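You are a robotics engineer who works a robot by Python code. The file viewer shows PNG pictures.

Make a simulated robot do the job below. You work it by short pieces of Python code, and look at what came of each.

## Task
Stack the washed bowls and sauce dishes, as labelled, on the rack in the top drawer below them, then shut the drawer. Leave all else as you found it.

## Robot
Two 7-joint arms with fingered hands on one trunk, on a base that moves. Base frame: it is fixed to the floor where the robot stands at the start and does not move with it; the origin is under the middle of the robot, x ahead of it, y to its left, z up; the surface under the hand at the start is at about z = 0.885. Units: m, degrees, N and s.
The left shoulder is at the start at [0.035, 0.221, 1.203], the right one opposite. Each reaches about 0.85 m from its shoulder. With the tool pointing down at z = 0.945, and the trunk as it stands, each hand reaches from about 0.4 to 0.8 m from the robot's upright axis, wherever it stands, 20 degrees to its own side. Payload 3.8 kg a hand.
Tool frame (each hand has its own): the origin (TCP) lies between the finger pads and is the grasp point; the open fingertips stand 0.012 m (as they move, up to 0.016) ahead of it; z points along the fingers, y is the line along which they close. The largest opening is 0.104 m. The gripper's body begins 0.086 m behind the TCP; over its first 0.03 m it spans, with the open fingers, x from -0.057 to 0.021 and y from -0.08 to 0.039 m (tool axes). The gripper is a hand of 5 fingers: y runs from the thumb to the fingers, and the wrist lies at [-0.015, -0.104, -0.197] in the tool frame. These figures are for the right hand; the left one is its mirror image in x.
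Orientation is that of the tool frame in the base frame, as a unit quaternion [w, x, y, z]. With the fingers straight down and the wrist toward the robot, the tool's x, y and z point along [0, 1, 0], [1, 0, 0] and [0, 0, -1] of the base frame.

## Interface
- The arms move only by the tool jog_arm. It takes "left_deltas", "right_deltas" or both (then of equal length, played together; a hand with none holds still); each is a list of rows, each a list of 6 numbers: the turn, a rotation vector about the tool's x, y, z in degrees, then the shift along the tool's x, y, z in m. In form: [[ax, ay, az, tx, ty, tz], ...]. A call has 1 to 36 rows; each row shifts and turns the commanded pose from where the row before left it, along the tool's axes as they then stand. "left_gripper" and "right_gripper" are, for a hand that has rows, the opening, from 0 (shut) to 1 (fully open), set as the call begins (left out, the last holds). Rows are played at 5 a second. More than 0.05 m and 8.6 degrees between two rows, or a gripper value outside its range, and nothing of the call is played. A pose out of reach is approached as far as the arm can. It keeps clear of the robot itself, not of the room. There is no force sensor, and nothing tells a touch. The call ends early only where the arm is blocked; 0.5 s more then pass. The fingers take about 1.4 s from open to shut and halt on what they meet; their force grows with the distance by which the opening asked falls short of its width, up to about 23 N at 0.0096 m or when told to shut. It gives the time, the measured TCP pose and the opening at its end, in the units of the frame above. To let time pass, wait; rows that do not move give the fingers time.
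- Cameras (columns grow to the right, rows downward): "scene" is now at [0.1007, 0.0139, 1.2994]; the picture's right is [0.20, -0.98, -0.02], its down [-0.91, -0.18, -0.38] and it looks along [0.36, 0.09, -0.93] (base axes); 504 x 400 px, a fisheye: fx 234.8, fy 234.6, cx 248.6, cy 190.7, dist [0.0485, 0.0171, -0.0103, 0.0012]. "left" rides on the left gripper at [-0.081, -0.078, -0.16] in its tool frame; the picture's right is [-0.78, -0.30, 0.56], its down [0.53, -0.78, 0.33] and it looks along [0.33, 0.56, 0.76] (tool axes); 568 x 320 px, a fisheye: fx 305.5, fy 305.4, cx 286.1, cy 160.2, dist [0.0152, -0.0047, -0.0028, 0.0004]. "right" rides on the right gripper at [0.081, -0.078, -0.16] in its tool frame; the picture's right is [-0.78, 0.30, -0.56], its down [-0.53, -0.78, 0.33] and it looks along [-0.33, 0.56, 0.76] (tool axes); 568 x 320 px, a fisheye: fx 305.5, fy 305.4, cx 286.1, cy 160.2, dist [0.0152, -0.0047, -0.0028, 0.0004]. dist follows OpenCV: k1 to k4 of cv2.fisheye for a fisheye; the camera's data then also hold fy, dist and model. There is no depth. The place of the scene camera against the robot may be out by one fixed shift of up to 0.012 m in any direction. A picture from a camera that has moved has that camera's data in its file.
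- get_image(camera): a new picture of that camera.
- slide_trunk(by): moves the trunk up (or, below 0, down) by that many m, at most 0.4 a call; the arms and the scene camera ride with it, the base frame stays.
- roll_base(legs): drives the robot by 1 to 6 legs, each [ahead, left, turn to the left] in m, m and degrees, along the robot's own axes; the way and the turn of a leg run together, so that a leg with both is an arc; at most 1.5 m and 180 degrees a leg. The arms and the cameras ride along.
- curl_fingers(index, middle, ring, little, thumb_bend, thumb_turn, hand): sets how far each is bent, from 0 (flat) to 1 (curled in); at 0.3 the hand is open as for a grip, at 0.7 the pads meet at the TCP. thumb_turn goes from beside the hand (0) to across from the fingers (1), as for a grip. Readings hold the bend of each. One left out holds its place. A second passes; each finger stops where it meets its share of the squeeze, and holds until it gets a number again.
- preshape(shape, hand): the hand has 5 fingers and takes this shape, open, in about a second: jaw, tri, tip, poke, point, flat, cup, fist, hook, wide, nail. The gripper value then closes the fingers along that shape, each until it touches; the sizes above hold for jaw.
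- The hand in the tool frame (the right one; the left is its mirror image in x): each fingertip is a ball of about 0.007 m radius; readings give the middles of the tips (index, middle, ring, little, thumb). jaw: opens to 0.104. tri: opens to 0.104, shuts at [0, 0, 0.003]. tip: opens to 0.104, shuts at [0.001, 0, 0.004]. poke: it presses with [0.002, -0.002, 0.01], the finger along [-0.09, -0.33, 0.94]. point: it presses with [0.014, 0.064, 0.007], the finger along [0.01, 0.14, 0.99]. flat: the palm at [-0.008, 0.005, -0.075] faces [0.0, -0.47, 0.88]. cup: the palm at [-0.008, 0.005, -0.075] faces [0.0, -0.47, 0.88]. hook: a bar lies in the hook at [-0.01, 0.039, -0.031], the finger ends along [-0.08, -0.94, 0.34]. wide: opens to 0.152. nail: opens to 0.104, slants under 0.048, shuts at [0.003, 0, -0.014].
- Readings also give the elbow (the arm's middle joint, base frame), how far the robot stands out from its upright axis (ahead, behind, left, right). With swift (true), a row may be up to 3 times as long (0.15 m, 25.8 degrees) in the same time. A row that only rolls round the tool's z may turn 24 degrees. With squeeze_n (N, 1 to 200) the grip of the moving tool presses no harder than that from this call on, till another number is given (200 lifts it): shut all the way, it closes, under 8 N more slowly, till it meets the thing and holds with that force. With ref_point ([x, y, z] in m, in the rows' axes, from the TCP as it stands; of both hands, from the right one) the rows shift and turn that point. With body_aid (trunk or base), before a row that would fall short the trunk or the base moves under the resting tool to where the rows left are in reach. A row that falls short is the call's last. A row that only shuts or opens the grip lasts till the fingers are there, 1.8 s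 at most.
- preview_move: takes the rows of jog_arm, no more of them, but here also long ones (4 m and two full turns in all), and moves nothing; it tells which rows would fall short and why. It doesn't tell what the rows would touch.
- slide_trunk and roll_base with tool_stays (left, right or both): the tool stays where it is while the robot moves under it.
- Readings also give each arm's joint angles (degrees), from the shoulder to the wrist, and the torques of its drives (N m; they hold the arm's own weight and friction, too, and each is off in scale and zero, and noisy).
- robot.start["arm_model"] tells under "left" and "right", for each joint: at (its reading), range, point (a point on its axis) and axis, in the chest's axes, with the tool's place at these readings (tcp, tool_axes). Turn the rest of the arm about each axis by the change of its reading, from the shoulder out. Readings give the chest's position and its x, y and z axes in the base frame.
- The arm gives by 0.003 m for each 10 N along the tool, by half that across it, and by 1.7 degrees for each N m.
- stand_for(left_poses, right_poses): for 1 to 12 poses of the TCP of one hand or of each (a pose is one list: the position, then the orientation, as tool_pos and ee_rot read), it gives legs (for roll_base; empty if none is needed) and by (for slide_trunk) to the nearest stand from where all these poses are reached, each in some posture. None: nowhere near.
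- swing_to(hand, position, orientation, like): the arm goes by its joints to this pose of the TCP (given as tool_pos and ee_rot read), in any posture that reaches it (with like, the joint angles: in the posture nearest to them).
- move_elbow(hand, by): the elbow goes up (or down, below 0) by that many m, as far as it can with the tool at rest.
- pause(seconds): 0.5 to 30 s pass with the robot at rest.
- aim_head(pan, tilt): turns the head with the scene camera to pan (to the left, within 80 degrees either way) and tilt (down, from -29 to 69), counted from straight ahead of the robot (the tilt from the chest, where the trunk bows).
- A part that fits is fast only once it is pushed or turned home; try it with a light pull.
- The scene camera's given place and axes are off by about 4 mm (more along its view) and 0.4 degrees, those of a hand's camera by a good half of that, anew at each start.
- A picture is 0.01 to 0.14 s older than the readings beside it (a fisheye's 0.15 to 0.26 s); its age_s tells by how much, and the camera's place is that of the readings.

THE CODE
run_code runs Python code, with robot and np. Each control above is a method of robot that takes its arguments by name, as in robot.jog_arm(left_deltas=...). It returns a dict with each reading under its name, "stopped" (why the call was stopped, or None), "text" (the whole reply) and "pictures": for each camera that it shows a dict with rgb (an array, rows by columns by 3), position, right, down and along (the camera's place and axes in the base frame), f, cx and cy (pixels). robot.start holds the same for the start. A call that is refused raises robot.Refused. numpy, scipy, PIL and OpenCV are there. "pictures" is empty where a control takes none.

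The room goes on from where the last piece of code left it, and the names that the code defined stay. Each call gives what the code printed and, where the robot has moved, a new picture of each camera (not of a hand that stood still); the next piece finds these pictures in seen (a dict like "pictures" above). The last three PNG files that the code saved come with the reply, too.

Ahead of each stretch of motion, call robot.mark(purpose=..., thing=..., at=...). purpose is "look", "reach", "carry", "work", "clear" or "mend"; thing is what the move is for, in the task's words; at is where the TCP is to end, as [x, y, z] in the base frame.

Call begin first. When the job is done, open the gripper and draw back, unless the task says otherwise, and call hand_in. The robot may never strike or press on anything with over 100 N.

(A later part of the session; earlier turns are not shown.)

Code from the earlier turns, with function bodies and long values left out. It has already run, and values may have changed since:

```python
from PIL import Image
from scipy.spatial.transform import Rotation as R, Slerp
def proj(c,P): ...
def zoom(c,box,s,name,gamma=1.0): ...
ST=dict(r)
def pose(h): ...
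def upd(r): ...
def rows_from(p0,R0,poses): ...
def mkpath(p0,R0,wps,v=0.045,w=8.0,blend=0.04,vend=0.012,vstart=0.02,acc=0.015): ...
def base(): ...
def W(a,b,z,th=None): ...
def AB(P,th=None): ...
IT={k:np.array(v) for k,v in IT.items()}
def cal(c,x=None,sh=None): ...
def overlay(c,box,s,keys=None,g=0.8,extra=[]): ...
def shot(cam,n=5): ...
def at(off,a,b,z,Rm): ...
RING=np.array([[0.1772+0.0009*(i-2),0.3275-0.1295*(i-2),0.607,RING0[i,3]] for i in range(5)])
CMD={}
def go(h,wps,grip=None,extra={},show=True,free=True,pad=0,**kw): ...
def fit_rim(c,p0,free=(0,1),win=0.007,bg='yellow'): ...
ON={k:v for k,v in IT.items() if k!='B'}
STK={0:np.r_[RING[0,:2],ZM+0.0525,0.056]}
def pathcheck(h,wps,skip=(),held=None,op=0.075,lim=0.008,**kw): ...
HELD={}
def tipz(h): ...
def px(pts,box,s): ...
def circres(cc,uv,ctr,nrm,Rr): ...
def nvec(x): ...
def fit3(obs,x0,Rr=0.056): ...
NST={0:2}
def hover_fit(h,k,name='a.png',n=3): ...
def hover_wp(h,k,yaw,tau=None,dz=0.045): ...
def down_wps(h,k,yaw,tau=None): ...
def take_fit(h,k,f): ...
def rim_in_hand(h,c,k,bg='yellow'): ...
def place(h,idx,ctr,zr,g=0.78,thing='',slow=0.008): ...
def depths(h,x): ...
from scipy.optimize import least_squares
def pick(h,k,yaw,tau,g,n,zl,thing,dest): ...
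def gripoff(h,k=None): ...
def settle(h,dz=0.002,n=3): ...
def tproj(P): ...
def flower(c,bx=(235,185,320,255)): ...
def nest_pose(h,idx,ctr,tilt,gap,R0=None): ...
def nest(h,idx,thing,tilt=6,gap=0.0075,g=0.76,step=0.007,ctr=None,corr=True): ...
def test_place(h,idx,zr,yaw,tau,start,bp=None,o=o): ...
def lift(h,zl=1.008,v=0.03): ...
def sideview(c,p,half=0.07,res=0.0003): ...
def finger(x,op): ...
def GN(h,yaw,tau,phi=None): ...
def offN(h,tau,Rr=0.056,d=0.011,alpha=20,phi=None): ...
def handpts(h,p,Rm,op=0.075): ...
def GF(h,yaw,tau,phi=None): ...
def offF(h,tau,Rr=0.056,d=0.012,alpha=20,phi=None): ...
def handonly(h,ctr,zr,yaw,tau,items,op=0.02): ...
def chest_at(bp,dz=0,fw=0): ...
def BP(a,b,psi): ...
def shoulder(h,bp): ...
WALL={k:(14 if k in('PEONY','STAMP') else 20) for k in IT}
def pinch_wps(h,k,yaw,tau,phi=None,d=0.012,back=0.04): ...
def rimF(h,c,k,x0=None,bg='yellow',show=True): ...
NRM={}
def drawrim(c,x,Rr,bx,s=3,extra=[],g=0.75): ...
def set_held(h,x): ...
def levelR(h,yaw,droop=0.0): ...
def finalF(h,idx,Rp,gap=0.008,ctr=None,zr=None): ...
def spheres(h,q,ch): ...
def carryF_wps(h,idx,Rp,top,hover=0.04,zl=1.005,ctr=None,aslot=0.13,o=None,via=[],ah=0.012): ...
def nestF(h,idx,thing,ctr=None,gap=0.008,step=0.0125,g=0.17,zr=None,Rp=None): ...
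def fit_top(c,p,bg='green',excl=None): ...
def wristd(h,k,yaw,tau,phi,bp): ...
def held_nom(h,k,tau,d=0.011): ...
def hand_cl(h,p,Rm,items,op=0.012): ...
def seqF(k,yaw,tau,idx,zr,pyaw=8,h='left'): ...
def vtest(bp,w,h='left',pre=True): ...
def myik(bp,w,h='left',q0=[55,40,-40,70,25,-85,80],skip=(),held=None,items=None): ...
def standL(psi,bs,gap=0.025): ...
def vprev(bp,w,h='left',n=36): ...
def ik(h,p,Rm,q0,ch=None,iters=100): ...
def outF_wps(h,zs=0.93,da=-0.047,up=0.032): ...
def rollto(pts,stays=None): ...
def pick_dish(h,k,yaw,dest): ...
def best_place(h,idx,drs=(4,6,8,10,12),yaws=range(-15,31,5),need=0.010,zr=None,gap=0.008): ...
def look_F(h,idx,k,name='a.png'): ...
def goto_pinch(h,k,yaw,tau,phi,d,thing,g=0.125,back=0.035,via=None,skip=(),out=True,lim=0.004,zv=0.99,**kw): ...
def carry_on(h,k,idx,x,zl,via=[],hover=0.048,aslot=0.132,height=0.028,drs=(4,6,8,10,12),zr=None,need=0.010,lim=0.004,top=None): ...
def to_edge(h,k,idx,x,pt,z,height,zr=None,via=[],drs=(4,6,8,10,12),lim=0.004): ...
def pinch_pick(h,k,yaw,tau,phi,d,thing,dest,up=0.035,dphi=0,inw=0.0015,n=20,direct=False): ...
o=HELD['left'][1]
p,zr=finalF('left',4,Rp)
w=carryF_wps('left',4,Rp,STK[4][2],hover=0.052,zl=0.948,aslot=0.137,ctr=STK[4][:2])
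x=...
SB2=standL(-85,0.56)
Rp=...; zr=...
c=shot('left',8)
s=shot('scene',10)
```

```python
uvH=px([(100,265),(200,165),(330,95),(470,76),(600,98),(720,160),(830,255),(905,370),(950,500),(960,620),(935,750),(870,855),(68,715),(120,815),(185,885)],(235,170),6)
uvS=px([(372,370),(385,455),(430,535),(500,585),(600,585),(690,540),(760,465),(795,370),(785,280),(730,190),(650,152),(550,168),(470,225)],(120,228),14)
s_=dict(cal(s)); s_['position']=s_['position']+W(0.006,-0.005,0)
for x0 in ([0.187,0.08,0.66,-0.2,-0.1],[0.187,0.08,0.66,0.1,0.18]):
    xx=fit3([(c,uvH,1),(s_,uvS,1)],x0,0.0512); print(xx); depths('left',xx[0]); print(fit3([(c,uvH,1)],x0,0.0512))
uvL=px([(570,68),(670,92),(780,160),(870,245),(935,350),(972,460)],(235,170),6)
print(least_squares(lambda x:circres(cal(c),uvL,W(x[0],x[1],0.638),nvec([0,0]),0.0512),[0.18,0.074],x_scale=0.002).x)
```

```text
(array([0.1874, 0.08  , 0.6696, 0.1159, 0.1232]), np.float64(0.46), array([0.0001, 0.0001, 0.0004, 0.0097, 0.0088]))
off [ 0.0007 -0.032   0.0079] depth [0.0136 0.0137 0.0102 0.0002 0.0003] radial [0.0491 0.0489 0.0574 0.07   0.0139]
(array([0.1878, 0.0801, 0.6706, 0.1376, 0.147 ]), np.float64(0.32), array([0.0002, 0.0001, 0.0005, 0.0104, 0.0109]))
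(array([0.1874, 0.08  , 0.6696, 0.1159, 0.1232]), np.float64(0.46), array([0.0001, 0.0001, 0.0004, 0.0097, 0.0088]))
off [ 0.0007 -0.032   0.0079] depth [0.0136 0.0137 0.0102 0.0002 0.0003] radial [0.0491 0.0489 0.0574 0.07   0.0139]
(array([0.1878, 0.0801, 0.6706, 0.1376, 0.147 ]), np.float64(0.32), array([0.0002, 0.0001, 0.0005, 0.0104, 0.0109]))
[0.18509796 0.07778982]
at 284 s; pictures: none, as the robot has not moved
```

```python
import inspect
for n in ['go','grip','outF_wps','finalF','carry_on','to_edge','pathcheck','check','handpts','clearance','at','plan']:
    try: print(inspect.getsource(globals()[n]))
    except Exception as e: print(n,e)
h='left'
c=shot('left',5); s=shot('scene',5)
zoom(c,(170,130,500,320),3,'a.png',0.7)
uv=proj(cal(s),W(0.18,0.075,0.65)); print(uv)
u,v=uv.astype(int); zoom(s,(u-60,v-50,u+60,v+50),8,'b.png',0.7)
print(AB(pose(h)[0]),AB(CMD[h][0]),ST['left_opening'],ST['left_fingertips'],ST['left_bend'])
```

```text
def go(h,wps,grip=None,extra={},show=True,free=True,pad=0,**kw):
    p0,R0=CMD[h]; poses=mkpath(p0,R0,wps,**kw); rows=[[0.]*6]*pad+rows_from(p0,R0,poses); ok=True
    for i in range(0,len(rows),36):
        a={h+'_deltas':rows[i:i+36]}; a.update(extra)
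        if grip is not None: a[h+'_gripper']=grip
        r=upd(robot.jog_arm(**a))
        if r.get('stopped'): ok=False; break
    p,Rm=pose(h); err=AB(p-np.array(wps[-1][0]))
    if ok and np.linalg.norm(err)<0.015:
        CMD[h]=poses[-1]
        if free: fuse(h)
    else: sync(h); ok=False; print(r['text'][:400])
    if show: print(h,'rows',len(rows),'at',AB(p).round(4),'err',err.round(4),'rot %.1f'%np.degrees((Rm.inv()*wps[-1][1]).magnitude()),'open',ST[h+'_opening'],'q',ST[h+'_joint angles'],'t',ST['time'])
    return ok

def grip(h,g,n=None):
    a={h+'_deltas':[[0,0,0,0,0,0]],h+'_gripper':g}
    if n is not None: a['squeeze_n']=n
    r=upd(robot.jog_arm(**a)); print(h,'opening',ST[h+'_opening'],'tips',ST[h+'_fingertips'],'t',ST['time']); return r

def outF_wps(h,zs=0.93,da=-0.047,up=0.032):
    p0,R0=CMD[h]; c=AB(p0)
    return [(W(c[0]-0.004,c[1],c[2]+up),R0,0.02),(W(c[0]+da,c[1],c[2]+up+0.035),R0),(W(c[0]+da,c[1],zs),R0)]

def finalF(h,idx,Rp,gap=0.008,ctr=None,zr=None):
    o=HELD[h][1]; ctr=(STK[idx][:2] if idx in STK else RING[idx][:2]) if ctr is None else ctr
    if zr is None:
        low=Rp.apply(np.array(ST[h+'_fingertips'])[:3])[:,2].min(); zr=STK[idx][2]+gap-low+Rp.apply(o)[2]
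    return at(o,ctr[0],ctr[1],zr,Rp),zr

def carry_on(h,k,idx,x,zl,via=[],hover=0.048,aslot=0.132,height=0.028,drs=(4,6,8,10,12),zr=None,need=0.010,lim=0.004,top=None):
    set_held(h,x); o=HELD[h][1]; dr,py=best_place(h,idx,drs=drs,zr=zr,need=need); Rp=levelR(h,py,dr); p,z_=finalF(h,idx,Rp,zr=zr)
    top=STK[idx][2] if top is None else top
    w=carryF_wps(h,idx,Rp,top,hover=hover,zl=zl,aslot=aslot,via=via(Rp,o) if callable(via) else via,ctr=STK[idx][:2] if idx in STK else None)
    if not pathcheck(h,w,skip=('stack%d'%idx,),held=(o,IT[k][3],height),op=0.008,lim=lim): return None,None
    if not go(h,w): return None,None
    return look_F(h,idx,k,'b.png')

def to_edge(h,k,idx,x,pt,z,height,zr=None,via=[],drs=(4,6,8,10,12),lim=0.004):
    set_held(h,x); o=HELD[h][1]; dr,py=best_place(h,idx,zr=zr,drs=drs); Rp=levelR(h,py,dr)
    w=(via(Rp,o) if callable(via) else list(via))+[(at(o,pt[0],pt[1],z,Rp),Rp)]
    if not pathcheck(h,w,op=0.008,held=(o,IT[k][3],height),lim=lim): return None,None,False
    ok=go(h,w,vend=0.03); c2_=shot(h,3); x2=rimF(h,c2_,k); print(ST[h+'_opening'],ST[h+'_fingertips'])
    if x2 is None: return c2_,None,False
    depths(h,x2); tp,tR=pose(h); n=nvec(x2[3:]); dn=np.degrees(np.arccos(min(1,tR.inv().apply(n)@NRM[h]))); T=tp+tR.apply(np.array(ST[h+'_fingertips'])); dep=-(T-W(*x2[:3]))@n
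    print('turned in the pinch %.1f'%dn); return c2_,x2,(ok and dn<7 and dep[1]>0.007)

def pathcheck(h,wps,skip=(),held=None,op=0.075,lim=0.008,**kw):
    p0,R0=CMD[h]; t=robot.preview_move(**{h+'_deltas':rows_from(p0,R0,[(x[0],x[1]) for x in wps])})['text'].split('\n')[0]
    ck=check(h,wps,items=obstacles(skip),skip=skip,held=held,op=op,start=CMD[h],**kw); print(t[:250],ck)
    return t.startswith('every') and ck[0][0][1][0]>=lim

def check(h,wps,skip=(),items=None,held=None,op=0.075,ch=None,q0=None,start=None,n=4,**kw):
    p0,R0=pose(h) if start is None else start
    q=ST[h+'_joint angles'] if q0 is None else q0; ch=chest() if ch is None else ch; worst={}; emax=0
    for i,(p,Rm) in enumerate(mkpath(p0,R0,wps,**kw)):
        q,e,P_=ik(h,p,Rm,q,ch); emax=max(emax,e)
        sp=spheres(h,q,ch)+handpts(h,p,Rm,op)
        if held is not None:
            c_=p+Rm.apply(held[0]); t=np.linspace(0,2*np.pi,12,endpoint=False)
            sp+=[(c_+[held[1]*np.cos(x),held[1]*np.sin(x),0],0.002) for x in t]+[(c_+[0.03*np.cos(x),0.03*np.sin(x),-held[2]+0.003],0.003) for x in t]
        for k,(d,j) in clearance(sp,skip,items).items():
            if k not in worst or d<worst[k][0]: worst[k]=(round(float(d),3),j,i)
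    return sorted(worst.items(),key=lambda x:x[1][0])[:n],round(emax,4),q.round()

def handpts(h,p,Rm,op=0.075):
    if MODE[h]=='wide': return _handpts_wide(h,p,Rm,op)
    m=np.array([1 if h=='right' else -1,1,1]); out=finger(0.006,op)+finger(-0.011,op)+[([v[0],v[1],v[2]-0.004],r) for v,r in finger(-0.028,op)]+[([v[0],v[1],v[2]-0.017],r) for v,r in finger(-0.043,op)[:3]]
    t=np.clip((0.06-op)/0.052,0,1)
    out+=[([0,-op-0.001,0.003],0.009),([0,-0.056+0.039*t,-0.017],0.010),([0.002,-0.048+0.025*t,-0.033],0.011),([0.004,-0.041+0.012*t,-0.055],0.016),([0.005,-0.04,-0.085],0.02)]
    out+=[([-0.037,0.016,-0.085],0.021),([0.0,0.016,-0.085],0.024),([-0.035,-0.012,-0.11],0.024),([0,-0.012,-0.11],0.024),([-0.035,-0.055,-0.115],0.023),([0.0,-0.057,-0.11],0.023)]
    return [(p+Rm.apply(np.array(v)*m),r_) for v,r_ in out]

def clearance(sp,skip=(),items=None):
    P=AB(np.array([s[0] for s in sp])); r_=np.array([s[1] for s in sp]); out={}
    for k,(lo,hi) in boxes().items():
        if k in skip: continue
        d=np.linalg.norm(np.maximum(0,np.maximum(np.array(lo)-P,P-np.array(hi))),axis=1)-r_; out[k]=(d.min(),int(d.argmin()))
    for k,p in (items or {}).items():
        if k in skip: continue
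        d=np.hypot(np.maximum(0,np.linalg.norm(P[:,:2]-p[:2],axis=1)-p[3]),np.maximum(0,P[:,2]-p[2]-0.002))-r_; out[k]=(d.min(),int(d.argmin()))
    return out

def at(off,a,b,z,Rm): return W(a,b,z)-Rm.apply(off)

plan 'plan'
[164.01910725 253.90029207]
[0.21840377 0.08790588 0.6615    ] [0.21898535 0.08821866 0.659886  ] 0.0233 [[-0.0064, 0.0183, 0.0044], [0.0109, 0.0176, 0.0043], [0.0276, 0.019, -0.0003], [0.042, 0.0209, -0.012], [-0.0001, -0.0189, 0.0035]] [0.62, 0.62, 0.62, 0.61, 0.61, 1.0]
at 284 s; pictures: a.png, b.png
```

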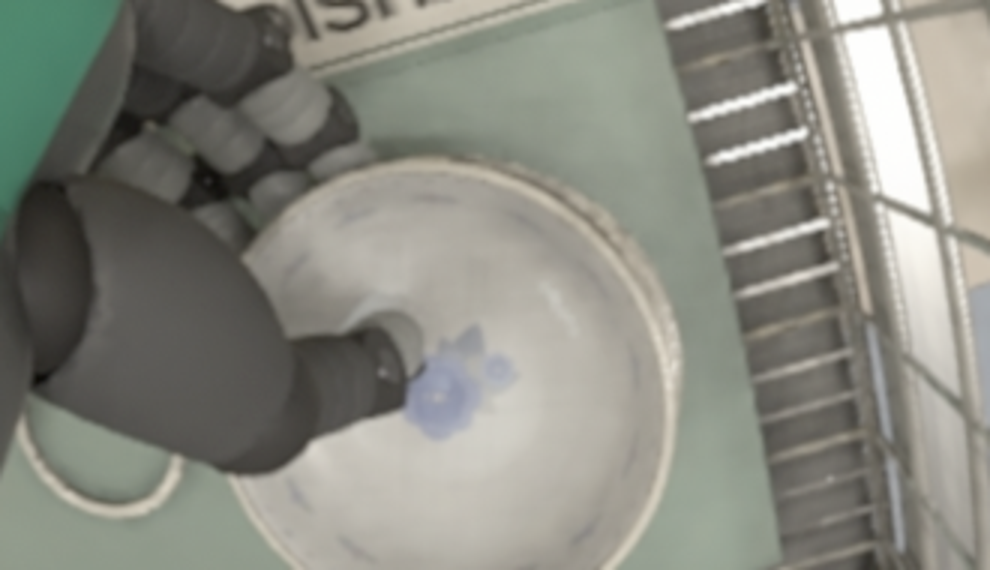

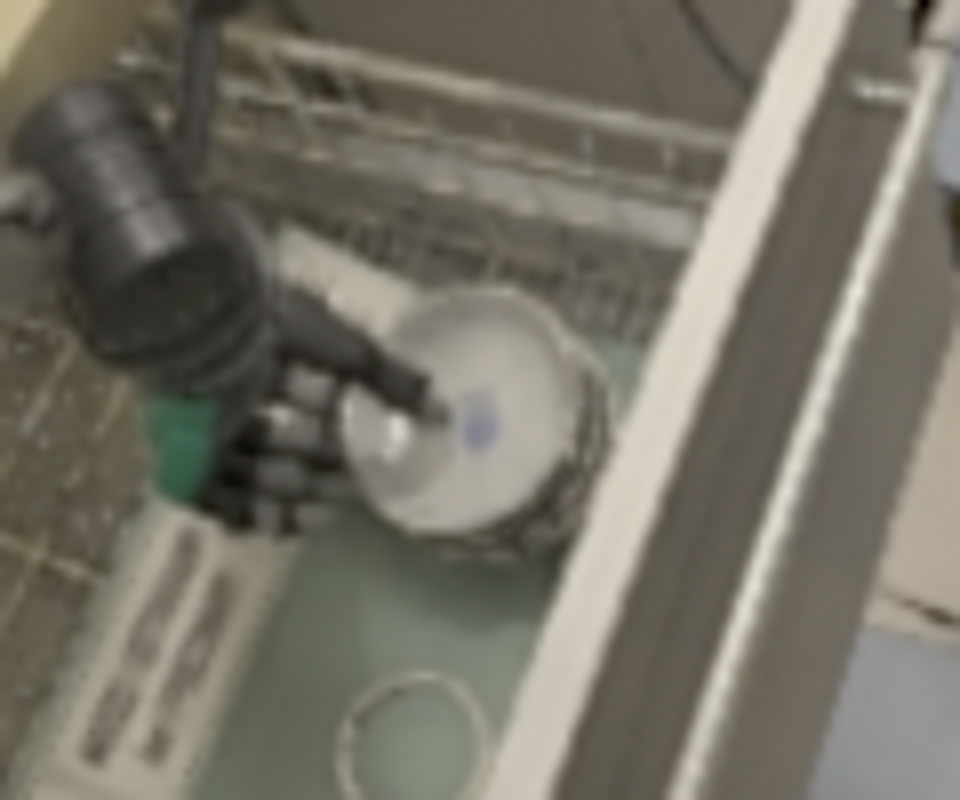

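```python
h='left'; p0,R0=CMD[h]
robot.mark(purpose='mend',thing='sauce dish that is not seated',at=[float(x) for x in p0+[0,0,0.012]])
go(h,[(p0+[0,0,0.0065],R0,0.003)],vstart=0.003,vend=0.003,free=False)
print(tipz(h))
c=shot('left',5); s=shot('scene',5)
zoom(c,(170,130,500,320),3,'a.png',0.7)
u,v=164,254; zoom(s,(u-60,v-50,u+60,v+50),8,'b.png',0.7)
```

```text
left rows 3 at [0.2189 0.0891 0.6661] err [-0.0001  0.0009 -0.0003] rot 0.2 open 0.0228 q [23.6, 66.3, -59.5, 97.8, 45.4, -60.6, 142.2] t 284.7
[0.6543 0.6524 0.6544 0.6622 0.672 ]
at 285 s; pictures: scene, left, a.png, b.png
```

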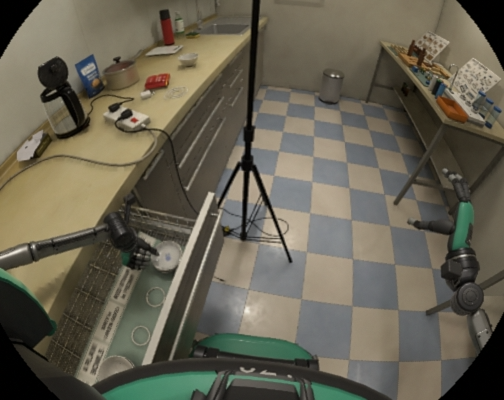

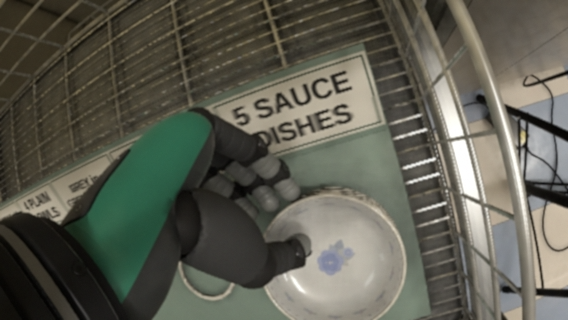

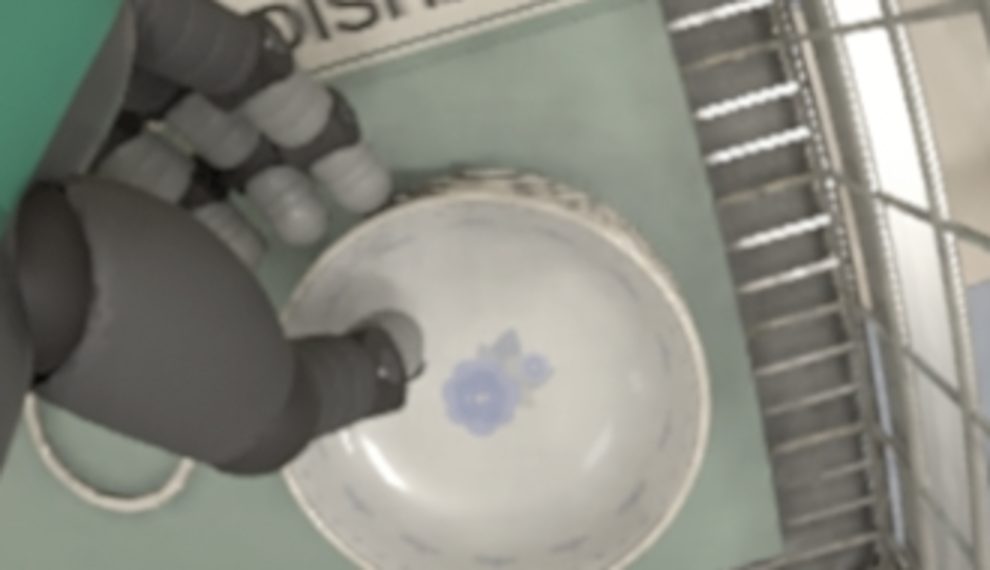

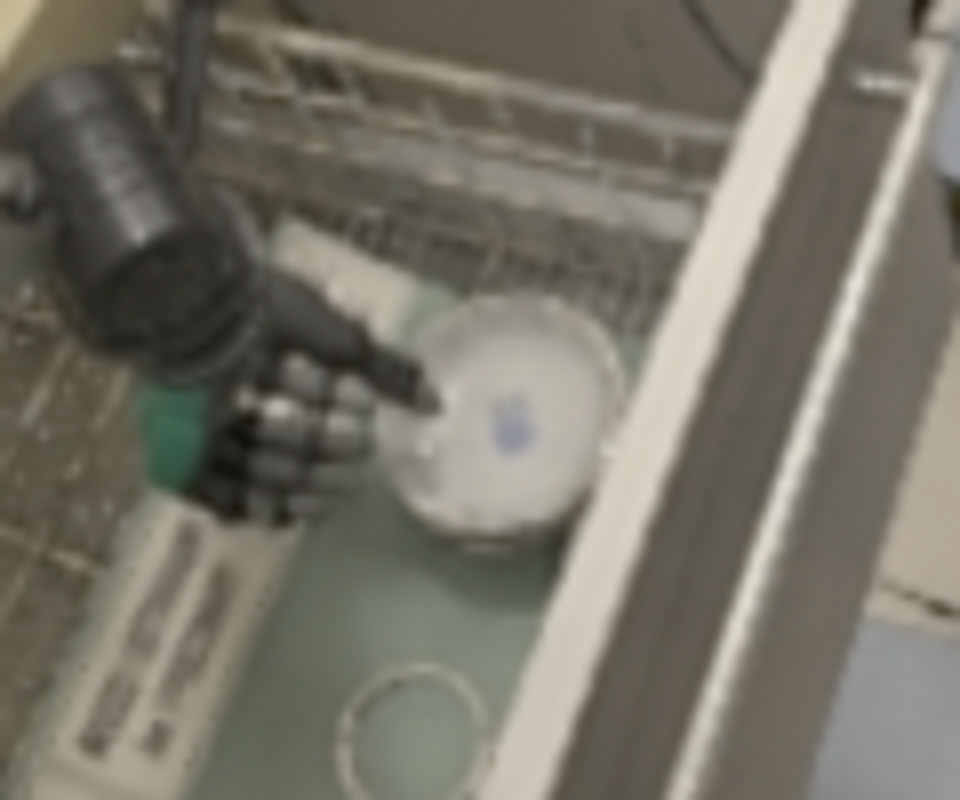

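```python
x=fit_top(c,STK[4]); print(STK[4]); 
drawrim(c,x,0.056,(170,130,500,320),extra=[STK[4]]).save('a.png')
depths('left',x)
print(IT); print(ON.keys(), WALL)
```

```text
top [ 0.1774  0.0743  0.6552  0.015  -0.0064] 61 res 0.12 tilt 0.9
[0.1785 0.074  0.653  0.0512]
off [-0.0006 -0.0335  0.0306] depth [ 0.0001  0.0022  0.0003 -0.0074 -0.0171] radial [0.0583 0.0602 0.0671 0.0808 0.0256]
{'A': array([ 0.42426314, -0.13938143,  0.9375    ,  0.05577828]), 'B': array([0.45708182, 0.02447125, 0.9375    , 0.05600201]), 'C': array([0.5272, 0.2193, 0.9375, 0.056 ]), 'D1': array([0.3367875 , 0.09895291, 0.9075    , 0.05126188]), 'D2': array([0.44395415, 0.29102899, 0.9075    , 0.05091113]), 'D3': array([0.36545459, 0.08330114, 0.9075    , 0.0512    ]), 'D4': array([0.50645955, 0.12017361, 0.9075    , 0.0513855 ]), 'D5': array([0.43422853, 0.74941578, 0.9075    , 0.04981661]), 'STAMP': array([0.70790493, 0.32903322, 0.9435    , 0.05675405]), 'PEONY': array([0.62915528, 0.55430051, 0.9435    , 0.05609762]), 'GREY': array([0.4795, 0.4045, 0.9375, 0.056 ]), 'GREEN': array([0.63296419, 0.97409057, 0.9375    , 0.05478358]), 'E': array([0.4626    , 0.591     , 0.9375    , 0.05608515]), 'F': array([0.76915184, 0.54353074, 0.9375    , 0.05517107]), 'G': array([0.67312041, 0.70912388, 0.9375    , 0.05499919]), 'H': array([0.47217059, 0.97105274, 0.9375    , 0.05432127]), 'I': array([0.79223092, 0.92362935, 0.9375    , 0.05485128]), 'D4b': array([0.5   , 0.115 , 0.9075, 0.0514])}
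dict_keys(['D5', 'STAMP', 'PEONY', 'GREY', 'GREEN', 'F', 'G', 'H', 'I']) {'A': 20, 'B': 20, 'C': 20, 'D1': 20, 'D2': 20, 'D3': 22, 'D4': 22, 'D5': 22, 'STAMP': 14, 'PEONY': 14, 'GREY': 20, 'GREEN': 20, 'E': 20, 'F': 20, 'G': 20, 'H': 20, 'I': 20, 'D4b': 22}
at 285 s; pictures: a.png
```

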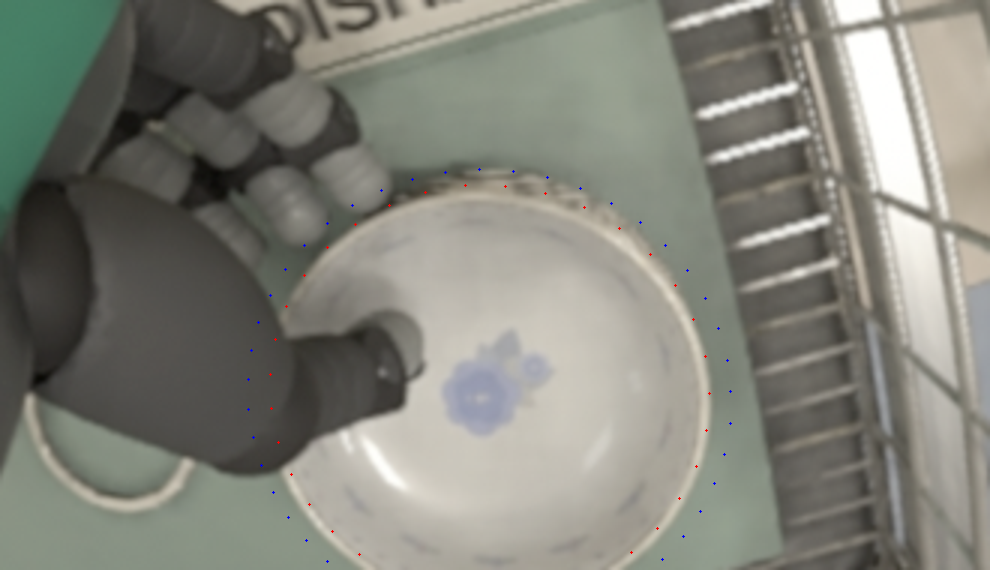

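```python
STK[4]=np.array([0.1776,0.0742,0.655,0.0512]); print(NST)
def try_goto(h,k,yaw,tau,phi,d,g=0.125,back=0.035,via=None,skip=(),out=True,zv=0.99,**kw):
    w1,o=pinch_wps(h,k,yaw,tau,phi,d,back=back); w=outF_wps(h,**kw) if out else []
    pa,Ra=(w[-1][:2] if w else CMD[h]); A_=AB(pa); B_=AB(w1[0][0]); sl=Slerp([0,1],R.concatenate([Ra,w1[0][1]]))
    if via is None:
        via=[(W(*(A_[:2]+0.15*(B_[:2]-A_[:2])),zv),sl(0.2)),(W(*(A_[:2]+0.9*(B_[:2]-A_[:2])),max(zv,B_[2]+0.02)),sl(0.95))]
    w=w+via+w1
    print(k,yaw,tau,phi,end=': '); return pathcheck(h,w,skip=tuple(skip)+(k,),op=0.007+g*0.076)
for yaw in (45,60,75,90):
    try_goto('left','D5',yaw,2,22,0.010,skip=('stack4',))
```

```text
{0: 2, 1: 2, 4: 4}
D5 45 2 22: left hand would fall short: row 4, 5, 6, 7, 8 (row 4: joint 4 at its end (1 is at the shoulder); short by 0.023 m and 1.0 degrees; another posture of the arm reaches the last pose; with body_aid the robot looks for a place from which the rows are in  ([('counter', (-0.002, 18, 28)), ('cab', (0.03, 37, 0)), ('label', (0.052, 15, 0)), ('H', (0.058, 30, 26))], np.float64(0.2575), array([  48.,  138., -147.,   78.,   11.,   27.,  172.]))
D5 60 2 22: left hand would fall short: row 4, 5, 6, 7, 8 (row 4: joint 4 at its end (1 is at the shoulder); short by 0.029 m and 2.0 degrees; another posture of the arm reaches the last pose; with body_aid the robot looks for a place from which the rows are in  ([('counter', (-0.002, 18, 28)), ('cab', (0.03, 37, 0)), ('label', (0.052, 15, 0)), ('H', (0.056, 30, 26))], np.float64(0.174), array([ -27.,   89., -135.,   74.,   94.,   64.,  159.]))
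D5 75 2 22: left hand would fall short: row 4, 5, 6, 7, 8 (row 4: joint 4 at its end (1 is at the shoulder); short by 0.031 m and 3.0 degrees; another posture of the arm reaches the last pose; with body_aid the robot looks for a place from which the rows are in  ([('counter', (-0.002, 18, 28)), ('cab', (0.03, 37, 0)), ('label', (0.052, 15, 0)), ('H', (0.062, 37, 28))], np.float64(0.3495), array([  56.,  145., -143.,   76.,  151.,  -34.,   51.]))
D5 90 2 22: left hand would fall short: row 4, 5, 6, 7, 8 (row 4: joint 4 at its end (1 is at the shoulder); short by 0.032 m and 4.0 degrees; another posture of the arm reaches the last pose; with body_aid the robot looks for a place from which the rows are in  ([('counter', (-0.002, 18, 28)), ('cab', (0.03, 37, 0)), ('label', (0.052, 15, 0)), ('H', (0.063, 37, 28))], np.float64(0.1736), array([  -7.,   97., -147.,   88.,   92.,   53.,  172.]))
at 285 s; pictures: scene
```

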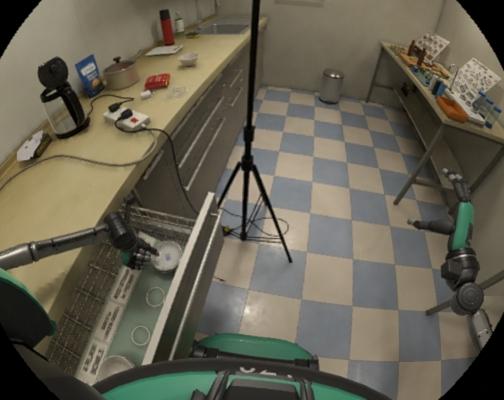

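```python
h='left'
def arc_via(h,pa,Ra,pb,Rb,ts=(0.25,0.5,0.75),z=0.99,rmin=0.0,bulge=0.0):
    """poses between a and b whose wrist goes round the shoulder"""
    sh=shoulder(h,tuple(base())); wr=np.array([0.015 if h=='left' else -0.015,-0.104,-0.197])
    w0=pa+Ra.apply(wr)-sh; w1=pb+Rb.apply(wr)-sh; a0,a1=np.arctan2(w0[1],w0[0]),np.arctan2(w1[1],w1[0]); r0,r1=np.hypot(*w0[:2]),np.hypot(*w1[:2])
    a1=a0+(a1-a0+np.pi)%(2*np.pi)-np.pi; sl=Slerp([0,1],R.concatenate([Ra,Rb])); out=[]
    for t,zz in zip(ts,np.broadcast_to(z,(len(ts),))):
        Rm=sl(t); a=a0+(a1-a0)*t; r=max(rmin,r0+(r1-r0)*t+bulge*4*t*(1-t)); p=sh+[r*np.cos(a),r*np.sin(a),0]-Rm.apply(wr); p[2]=zz; out.append((p,Rm))
    return out
pa,Ra=outF_wps(h)[-1][:2]
for yaw in (60,75,90):
    w1,o=pinch_wps(h,'D5',yaw,2,22,0.010,back=0.035)
    via=arc_via(h,pa,Ra,w1[0][0],w1[0][1],ts=(0.12,0.35,0.6,0.88),z=(0.985,0.995,0.995,0.98))
    print([AB(v[0]).round(3).tolist() for v in via])
    try_goto('left','D5',yaw,2,22,0.010,skip=('stack4',),via=via)
```

```text
[[0.256, 0.105, 0.985], [0.41, 0.201, 0.995], [0.521, 0.395, 0.995], [0.516, 0.674, 0.98]]
D5 60 2 22: every row is in reach ([('counter', (-0.002, 18, 31)), ('cab', (0.03, 37, 0)), ('GREY', (0.035, 18, 19)), ('PEONY', (0.044, 14, 21))], np.float64(0.0002), array([  60.,  147., -140.,   74.,  147.,  -35.,   37.]))
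[[0.257, 0.106, 0.985], [0.41, 0.206, 0.995], [0.517, 0.402, 0.995], [0.506, 0.681, 0.98]]
D5 75 2 22: every row is in reach ([('counter', (-0.002, 18, 31)), ('cab', (0.03, 37, 0)), ('GREY', (0.035, 18, 19)), ('PEONY', (0.05, 14, 21))], np.float64(0.0002), array([  58.,  147., -141.,   76.,  144.,  -36.,   55.]))
[[0.257, 0.108, 0.985], [0.408, 0.21, 0.995], [0.511, 0.408, 0.995], [0.495, 0.685, 0.98]]
D5 90 2 22: every row is in reach ([('counter', (-0.002, 18, 31)), ('cab', (0.03, 37, 0)), ('GREY', (0.035, 18, 19)), ('label', (0.052, 15, 0))], np.float64(0.0002), array([  56.,  147., -141.,   79.,  143.,  -37.,   71.]))
at 285 s; pictures: scene
```

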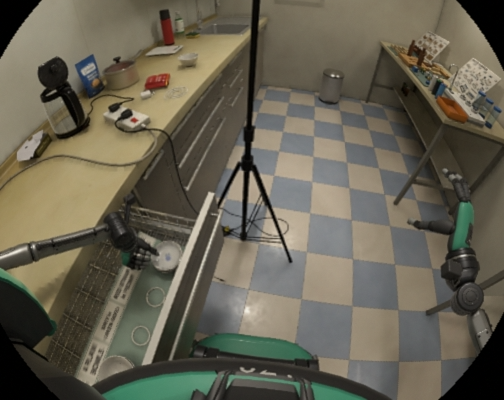

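```python
print([j['range'] for j in robot.start['arm_model']['left']['joints']] if isinstance(robot.start['arm_model']['left'],dict) and 'joints' in robot.start['arm_model']['left'] else robot.start['arm_model']['left'])
yaw=80
w1,o=pinch_wps(h,'D5',yaw,2,22,0.010,back=0.035)
via=arc_via(h,pa,Ra,w1[0][0],w1[0][1],ts=(0.12,0.35,0.6,0.88),z=(0.985,0.995,0.995,0.98))
c,f=goto_pinch(h,'D5',yaw,2,22,0.010,'last sauce dish',g=0.17,skip=('stack4',),via=via)
```

```text
{'at': [-40.49, 74.08, -28.43, 143.26, -25.09, -58.1, 88.92], 'range': [[-66.0, 170.0], [-23.0, 147.0], [-147.0, 147.0], [2.0, 144.0], [-164.0, 164.0], [-115.0, 115.0], [-172.0, 172.0]], 'point': [[0.0398, 0.1521, 0.0002], [0.0398, 0.2211, 0.0002], [0.0242, 0.3053, -0.018], [-0.0012, 0.4981, -0.0878], [0.0428, 0.4229, -0.1535], [0.1242, 0.2336, -0.2389], [0.1609, 0.2336, -0.2798]], 'axis': [[0.0, -1.0, 0.0], [0.7606, 0.0, -0.6493], [0.1781, -0.9617, 0.2086], [-0.9112, -0.2412, -0.3341], [-0.365, 0.8487, 0.3828], [-0.7441, -0.0188, -0.6678], [-0.6679, -0.0002, 0.7442]], 'slides': [False, False, False, False, False, False, False], 'tcp': [0.2451, 0.2187, -0.4264], 'tool_axes': [[-0.0001, 1.0, 0.0001], [0.9963, 0.0001, 0.0855], [0.0855, 0.0001, -0.9963]]}
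every row is in reach ([('counter', (-0.003, 18, 31)), ('cab', (0.03, 37, 0)), ('GREY', (0.035, 18, 19)), ('label', (0.051, 15, 0))], np.float64(0.0002), array([  57.,  147., -141.,   77.,  144.,  -36.,   60.]))
every row is in reach ([('counter', (0.014, 0, 0)), ('D5', (0.014, 18, 29)), ('cab', (0.03, 37, 0)), ('GREY', (0.035, 18, 19))], np.float64(0.0301), array([ 154.,  147.,  -39.,   77.,   -9., -107.,   31.]))
left rows 30 at [0.4469 0.7978 0.9369] err [ 0.0013 -0.0028  0.0011] rot 0.3 open 0.024 q [-57.0, 12.3, 110.1, 77.2, 43.2, -98.3, 62.7] t 292.7
fit D5 [0.4361 0.7478 0.9075 0.0498] 28 1.12 map [0.4342 0.7494 0.9075 0.0498] [0.4374 0.7495 0.9154 0.0498] elbow [0.122 0.67  1.084]
at 293 s; pictures: scene, left, b.png
```

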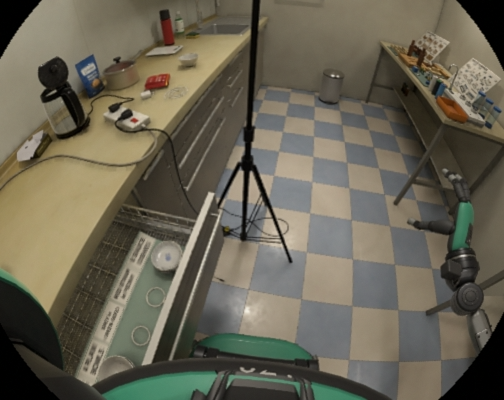

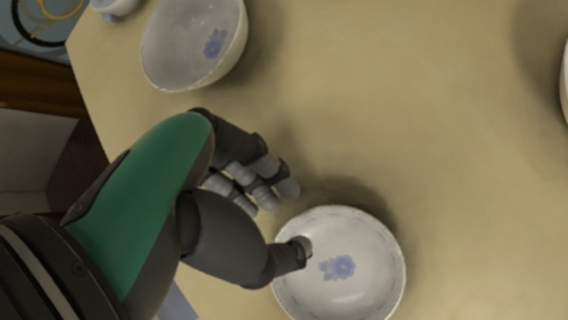

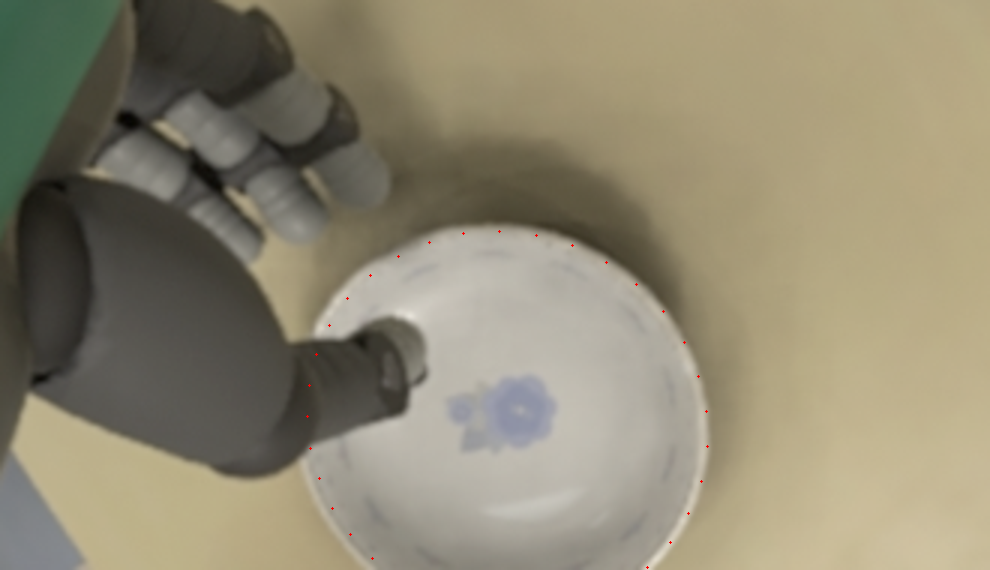

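```python
IT['D5'][3]=0.0512
c=shot(h,5); f,n_,e_=fit_rim(c,IT['D5']); print(f,n_,e_,fit_rim(c,f,free=(0,1,2)))
overlay(c,(170,130,500,320),3,keys=[],extra=[f],g=0.75).save('b.png')
print(AB(CMD[h][0]),AB(pose(h)[0]))
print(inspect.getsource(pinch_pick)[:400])
```

```text
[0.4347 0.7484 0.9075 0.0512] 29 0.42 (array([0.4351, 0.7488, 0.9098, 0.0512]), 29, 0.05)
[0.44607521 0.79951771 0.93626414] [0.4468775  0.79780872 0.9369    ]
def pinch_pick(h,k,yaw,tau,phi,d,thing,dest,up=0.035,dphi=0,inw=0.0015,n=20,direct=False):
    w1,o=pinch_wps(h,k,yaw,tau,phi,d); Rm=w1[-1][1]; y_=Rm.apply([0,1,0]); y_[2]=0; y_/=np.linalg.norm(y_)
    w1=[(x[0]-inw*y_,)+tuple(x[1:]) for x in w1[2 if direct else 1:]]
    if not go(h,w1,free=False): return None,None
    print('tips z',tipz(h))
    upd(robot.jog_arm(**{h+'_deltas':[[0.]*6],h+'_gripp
at 293 s; pictures: b.png
```

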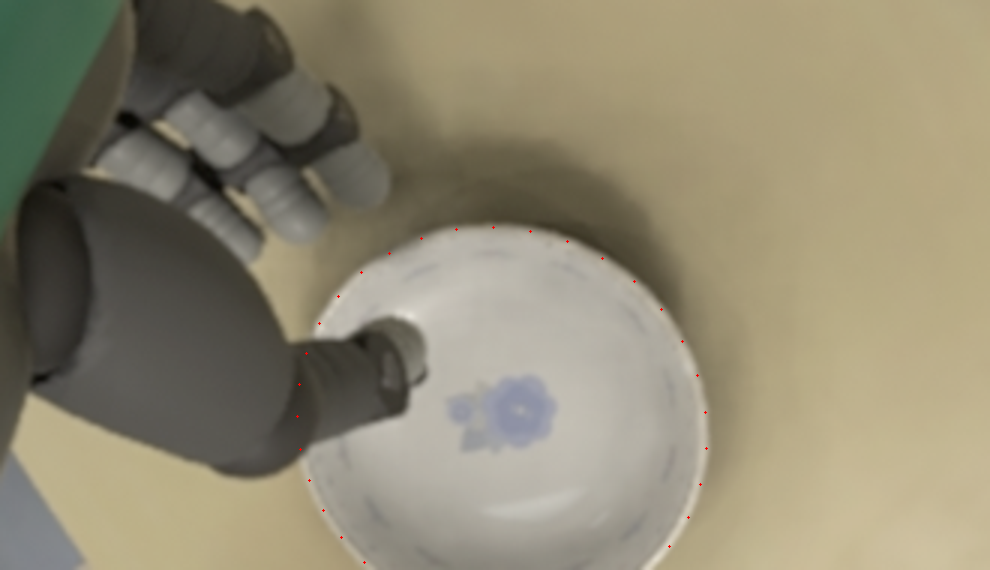

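```python
def pinch_pick(h,k,yaw,tau,phi,d,thing,dest,up=0.035,dphi=0,inw=0.0015,n=20,direct=False,g=None):
    w1,o=pinch_wps(h,k,yaw,tau,phi,d); Rm=w1[-1][1]; y_=Rm.apply([0,1,0]); y_[2]=0; y_/=np.linalg.norm(y_)
    w1=[(x[0]-inw*y_,)+tuple(x[1:]) for x in w1[2 if direct else 1:]]
    if not go(h,w1,free=False,grip=g): return None,None
    print('tips z',tipz(h))
    upd(robot.jog_arm(**{h+'_deltas':[[0.]*6],h+'_gripper':0.0,'squeeze_n':n})); HELD[h]=(k,o); NRM[h]=Rm.inv().apply([0,0,1.])
    cb=shot(h,3); print('closed',ST[h+'_opening'],ST[h+'_fingertips'],ST[h+'_bend'],tipz(h)); x=rimF(h,cb,k)
    robot.mark(purpose='carry',thing=thing,at=[float(v) for v in dest])
    p0,R0=CMD[h]; R1=R.from_rotvec(np.cross([0,0,1],y_)*np.radians(dphi))*R0
    go(h,[(p0+[0,0,up],R1,0.014)],vstart=0.008,vend=0.018,free=False); ON.pop(k,None)
    c1_=shot(h,4); x=rimF(h,c1_,k); print(ST[h+'_opening'],ST[h+'_fingertips'],ST[h+'_bend'])
    if x is not None: depths(h,x)
    bx=(190,150,450,320) if h=='left' else (118,150,378,320)
    Image.fromarray(np.vstack([np.array(zoom(cb,bx,3,'t.jpg',0.75)),np.array(drawrim(c1_,x,IT[k][3],bx))])).save('a.png'); return c1_,x
take_fit(h,'D5',np.array([0.435,0.7487])); IT['D5'][2]=0.9085; print(IT['D5'])
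c,x=pinch_pick(h,'D5',80,2,22,0.010,'last sauce dish',W(0.22,0.085,0.68),g=0.115)
```

```text
[0.43419771 0.75040899 0.9085     0.0512    ]
left rows 3 at [0.4455 0.7965 0.9019] err [0.0006 0.0017 0.0001] rot 0.3 open 0.0175 q [-50.9, 12.2, 110.6, 76.7, 37.0, -96.6, 60.6] t 293.8
tips z [0.8951 0.8929 0.8953 0.9054 0.9053]
closed 0.0006 [[-0.0132, 0.004, 0.0045], [0.0095, 0.0044, 0.0031], [0.0276, 0.0008, 0.0001], [0.0418, 0.0018, -0.012], [-0.002, -0.0076, 0.0027]] [0.7, 0.71, 0.71, 0.72, 0.69, 1.0] [0.8967 0.8972 0.9007 0.9111 0.9024]
rim [ 0.4338  0.7523  0.9078  0.014  -0.0249] n 31 res 0.04 off [ 0.0043 -0.0446  0.0118] droop 1.3 side -1.0
left rows 3 at [0.4461 0.7943 0.9368] err [ 0.0012 -0.0004 -0.    ] rot 0.1 open 0.0001 q [-53.5, 13.3, 113.1, 78.1, 38.5, -100.6, 60.8] t 296.4
rim [ 0.4338  0.7511  0.934   0.0273 -0.2434] n 40 res 0.08 off [ 0.0054 -0.0404  0.0192] droop 13.6 side -4.0
0.0001 [[-0.0082, 0.0041, 0.0038], [0.0103, 0.0051, 0.0019], [0.0268, 0.0001, 0.0002], [0.0418, 0.0018, -0.012], [-0.0009, -0.0077, 0.0022]] [0.7, 0.71, 0.72, 0.72, 0.69, 1.0]
off [ 0.0054 -0.0404  0.0192] depth [0.0121 0.013  0.0103 0.0029 0.0047] radial [0.0475 0.0472 0.0485 0.0638 0.0371]
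at 296 s; pictures: scene, left, a.png
```

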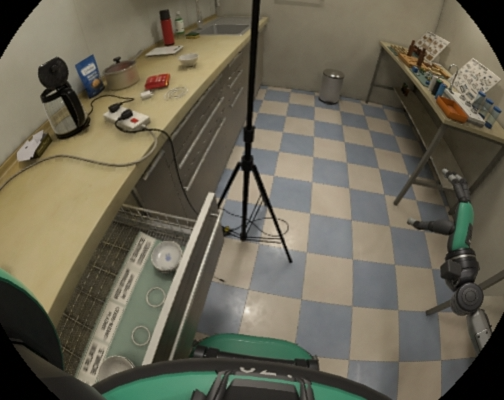

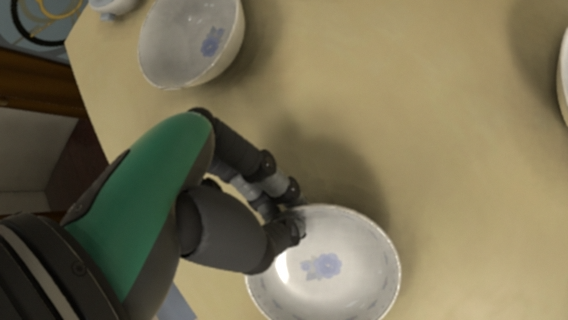

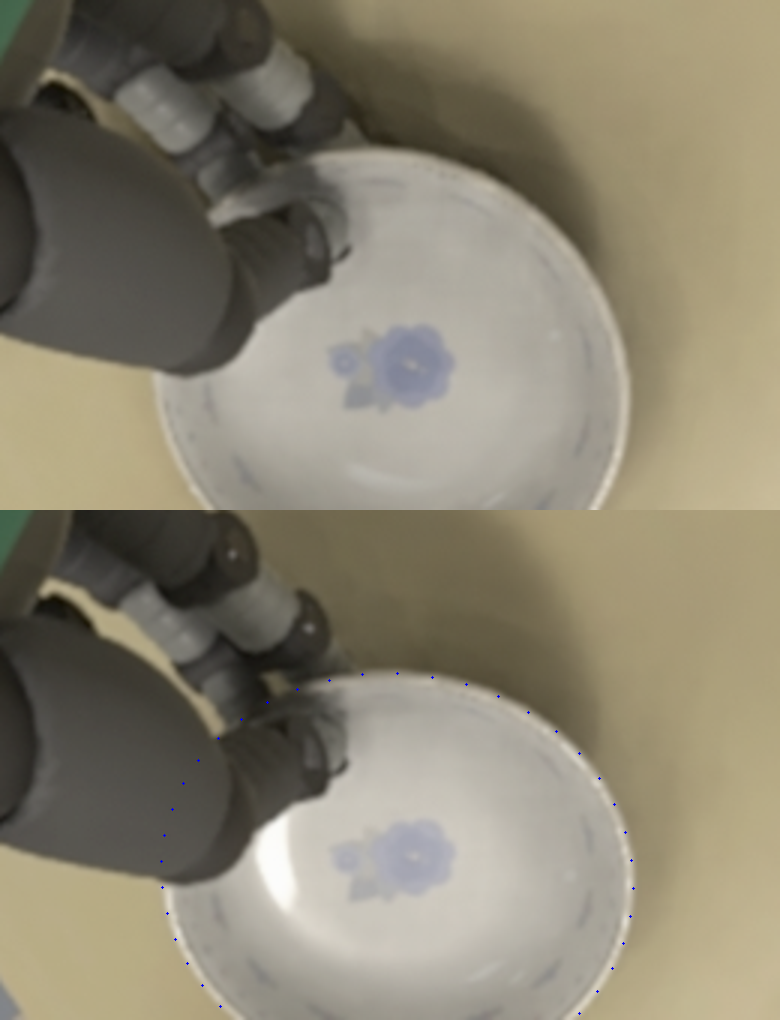

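```python
def via5(Rp,o):
    pa,Ra=CMD[h]; pb=at(o,0.167,STK[4][1],0.985,Rp)
    return arc_via(h,pa,Ra,pb,Rp,ts=(0.12,0.4,0.65,0.85),z=(0.99,1.01,1.01,1.0))
c,x2=carry_on(h,'D5',4,x,0.99,via=via5,hover=0.045)
print(ST[h+'_opening'],ST[h+'_fingertips'])
if x2 is not None: depths(h,x2)
```

```text
place (8, 10, (0.016, 'counter', 0))
left hand would fall short: row 7, 8 (row 7: joint 1, 7 at its end (1 is at the shoulder); short by 0.01 m and 0.0 degrees; another posture of the arm reaches the last pose; with body_aid the robot looks for a place from which the rows are in reach) ([('frontrail', (0.011, 48, 26)), ('counter', (0.02, 3, 28)), ('panel', (0.027, 48, 25)), ('cab', (0.035, 37, 28))], np.float64(0.0207), array([-66., 137.,   8., 105.,  65., -27., 172.]))
0.0001 [[-0.0082, 0.0041, 0.0038], [0.0103, 0.0051, 0.0019], [0.0268, 0.0001, 0.0002], [0.0418, 0.0018, -0.012], [-0.0009, -0.0077, 0.0022]]
at 296 s; pictures: scene
```

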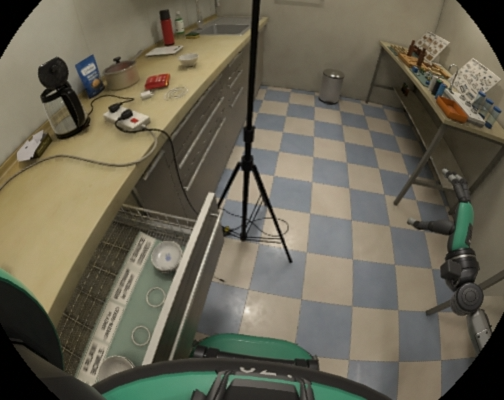

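```python
set_held(h,x); o=HELD[h][1]
def pv(h,w,dense=False):
    p0,R0=CMD[h]; poses=[(x_[0],x_[1]) for x_ in w]
    if dense:
        poses=mkpath(p0,R0,w); 
        if len(poses)>36: idx=np.unique(np.round(np.linspace(0,len(poses)-1,36)).astype(int)); poses=[poses[i] for i in idx]
    return robot.preview_move(**{h+'_deltas':rows_from(p0,R0,poses)})['text'].split('\n')[0][:150]
for py in (10,20):
  Rp=levelR(h,py,8); pa,Ra=CMD[h]; pb=at(o,0.167,STK[4][1],0.985,Rp)
  for bulge in (0,0.04,-0.03):
    for zz in (1.01,0.99):
        via=arc_via(h,pa,Ra,pb,Rp,ts=(0.12,0.4,0.65,0.85),z=(0.985,zz,zz,0.995),bulge=bulge)
        w=carryF_wps(h,4,Rp,STK[4][2],hover=0.045,zl=0.99,aslot=0.132,via=via,ctr=STK[4][:2])+[(finalF(h,4,Rp,0.01)[0],Rp)]
        print(py,bulge,zz,pv(h,w),'|',pv(h,w,True))
```

```text
10 0 1.01 left hand would fall short: row 7, 8, 9 (row 7: joint 1, 7 at its end (1 is at the shoulder); short by 0.01 m and 0.0 degrees; another posture of the  | left hand would fall short: row 27, 28, 29, 30 (row 27: joint 1, 7 at its end (1 is at the shoulder); short by 0.004 m and 0.0 degrees; another postur
10 0 0.99 left hand would fall short: row 7, 8, 9 (row 7: joint 1, 7 at its end (1 is at the shoulder); short by 0.01 m and 0.0 degrees; another posture of the  | left hand would fall short: row 27, 28, 29, 30 (row 27: joint 1, 7 at its end (1 is at the shoulder); short by 0.004 m and 0.0 degrees; another postur
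10 0.04 1.01 left hand would fall short: row 7, 8, 9 (row 7: joint 1, 7 at its end (1 is at the shoulder); short by 0.01 m and 0.0 degrees; another posture of the  | left hand would fall short: row 28, 29, 30, 31 (row 28: joint 1, 7 at its end (1 is at the shoulder); short by 0.006 m and 0.0 degrees; another postur
10 0.04 0.99 left hand would fall short: row 7, 8, 9 (row 7: joint 1, 7 at its end (1 is at the shoulder); short by 0.01 m and 0.0 degrees; another posture of the  | left hand would fall short: row 28, 29, 30, 31 (row 28: joint 1, 7 at its end (1 is at the shoulder); short by 0.006 m and 0.0 degrees; another postur
10 -0.03 1.01 left hand would fall short: row 7, 8, 9 (row 7: joint 1, 7 at its end (1 is at the shoulder); short by 0.01 m and 0.0 degrees; another posture of the  | left hand would fall short: row 26, 27, 28, 29 (row 26: joint 1, 7 at its end (1 is at the shoulder); short by 0.004 m and 0.0 degrees; another postur
10 -0.03 0.99 left hand would fall short: row 7, 8, 9 (row 7: joint 1, 7 at its end (1 is at the shoulder); short by 0.01 m and 0.0 degrees; another posture of the  | left hand would fall short: row 26, 27, 28, 29 (row 26: joint 1, 7 at its end (1 is at the shoulder); short by 0.005 m and 0.0 degrees; another postur
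20 0 1.01 left hand would fall short: row 7, 8, 9 (row 7: joint 1, 7 at its end (1 is at the shoulder); short by 0.042 m and 0.0 degrees; another posture of the | left hand would fall short: row 27, 29, 30 (row 27: joint 1, 7 at its end (1 is at the shoulder); short by 0.037 m and 0.0 degrees; another posture of
20 0 0.99 left hand would fall short: row 7, 8, 9 (row 7: joint 1, 7 at its end (1 is at the shoulder); short by 0.042 m and 0.0 degrees; another posture of the | left hand would fall short: row 27, 29, 30 (row 27: joint 1, 7 at its end (1 is at the shoulder); short by 0.037 m and 0.0 degrees; another posture of
20 0.04 1.01 left hand would fall short: row 7, 8, 9 (row 7: joint 1, 7 at its end (1 is at the shoulder); short by 0.042 m and 0.0 degrees; another posture of the | left hand would fall short: row 28, 30, 31 (row 28: joint 1, 7 at its end (1 is at the shoulder); short by 0.038 m and 0.0 degrees; another posture of
20 0.04 0.99 left hand would fall short: row 7, 8, 9 (row 7: joint 1, 7 at its end (1 is at the shoulder); short by 0.042 m and 0.0 degrees; another posture of the | left hand would fall short: row 28, 30, 31 (row 28: joint 1, 7 at its end (1 is at the shoulder); short by 0.038 m and 0.0 degrees; another posture of
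20 -0.03 1.01 left hand would fall short: row 7, 8, 9 (row 7: joint 1, 7 at its end (1 is at the shoulder); short by 0.04 m and 0.0 degrees; another posture of the  | left hand would fall short: row 26, 28, 29 (row 26: joint 1, 7 at its end (1 is at the shoulder); short by 0.037 m and 0.0 degrees; another posture of
20 -0.03 0.99 left hand would fall short: row 7, 8, 9 (row 7: joint 1, 7 at its end (1 is at the shoulder); short by 0.04 m and 0.0 degrees; another posture of the  | left hand would fall short: row 26, 28, 29 (row 26: joint 1, 7 at its end (1 is at the shoulder); short by 0.037 m and 0.0 degrees; another posture of
at 296 s; pictures: scene
```

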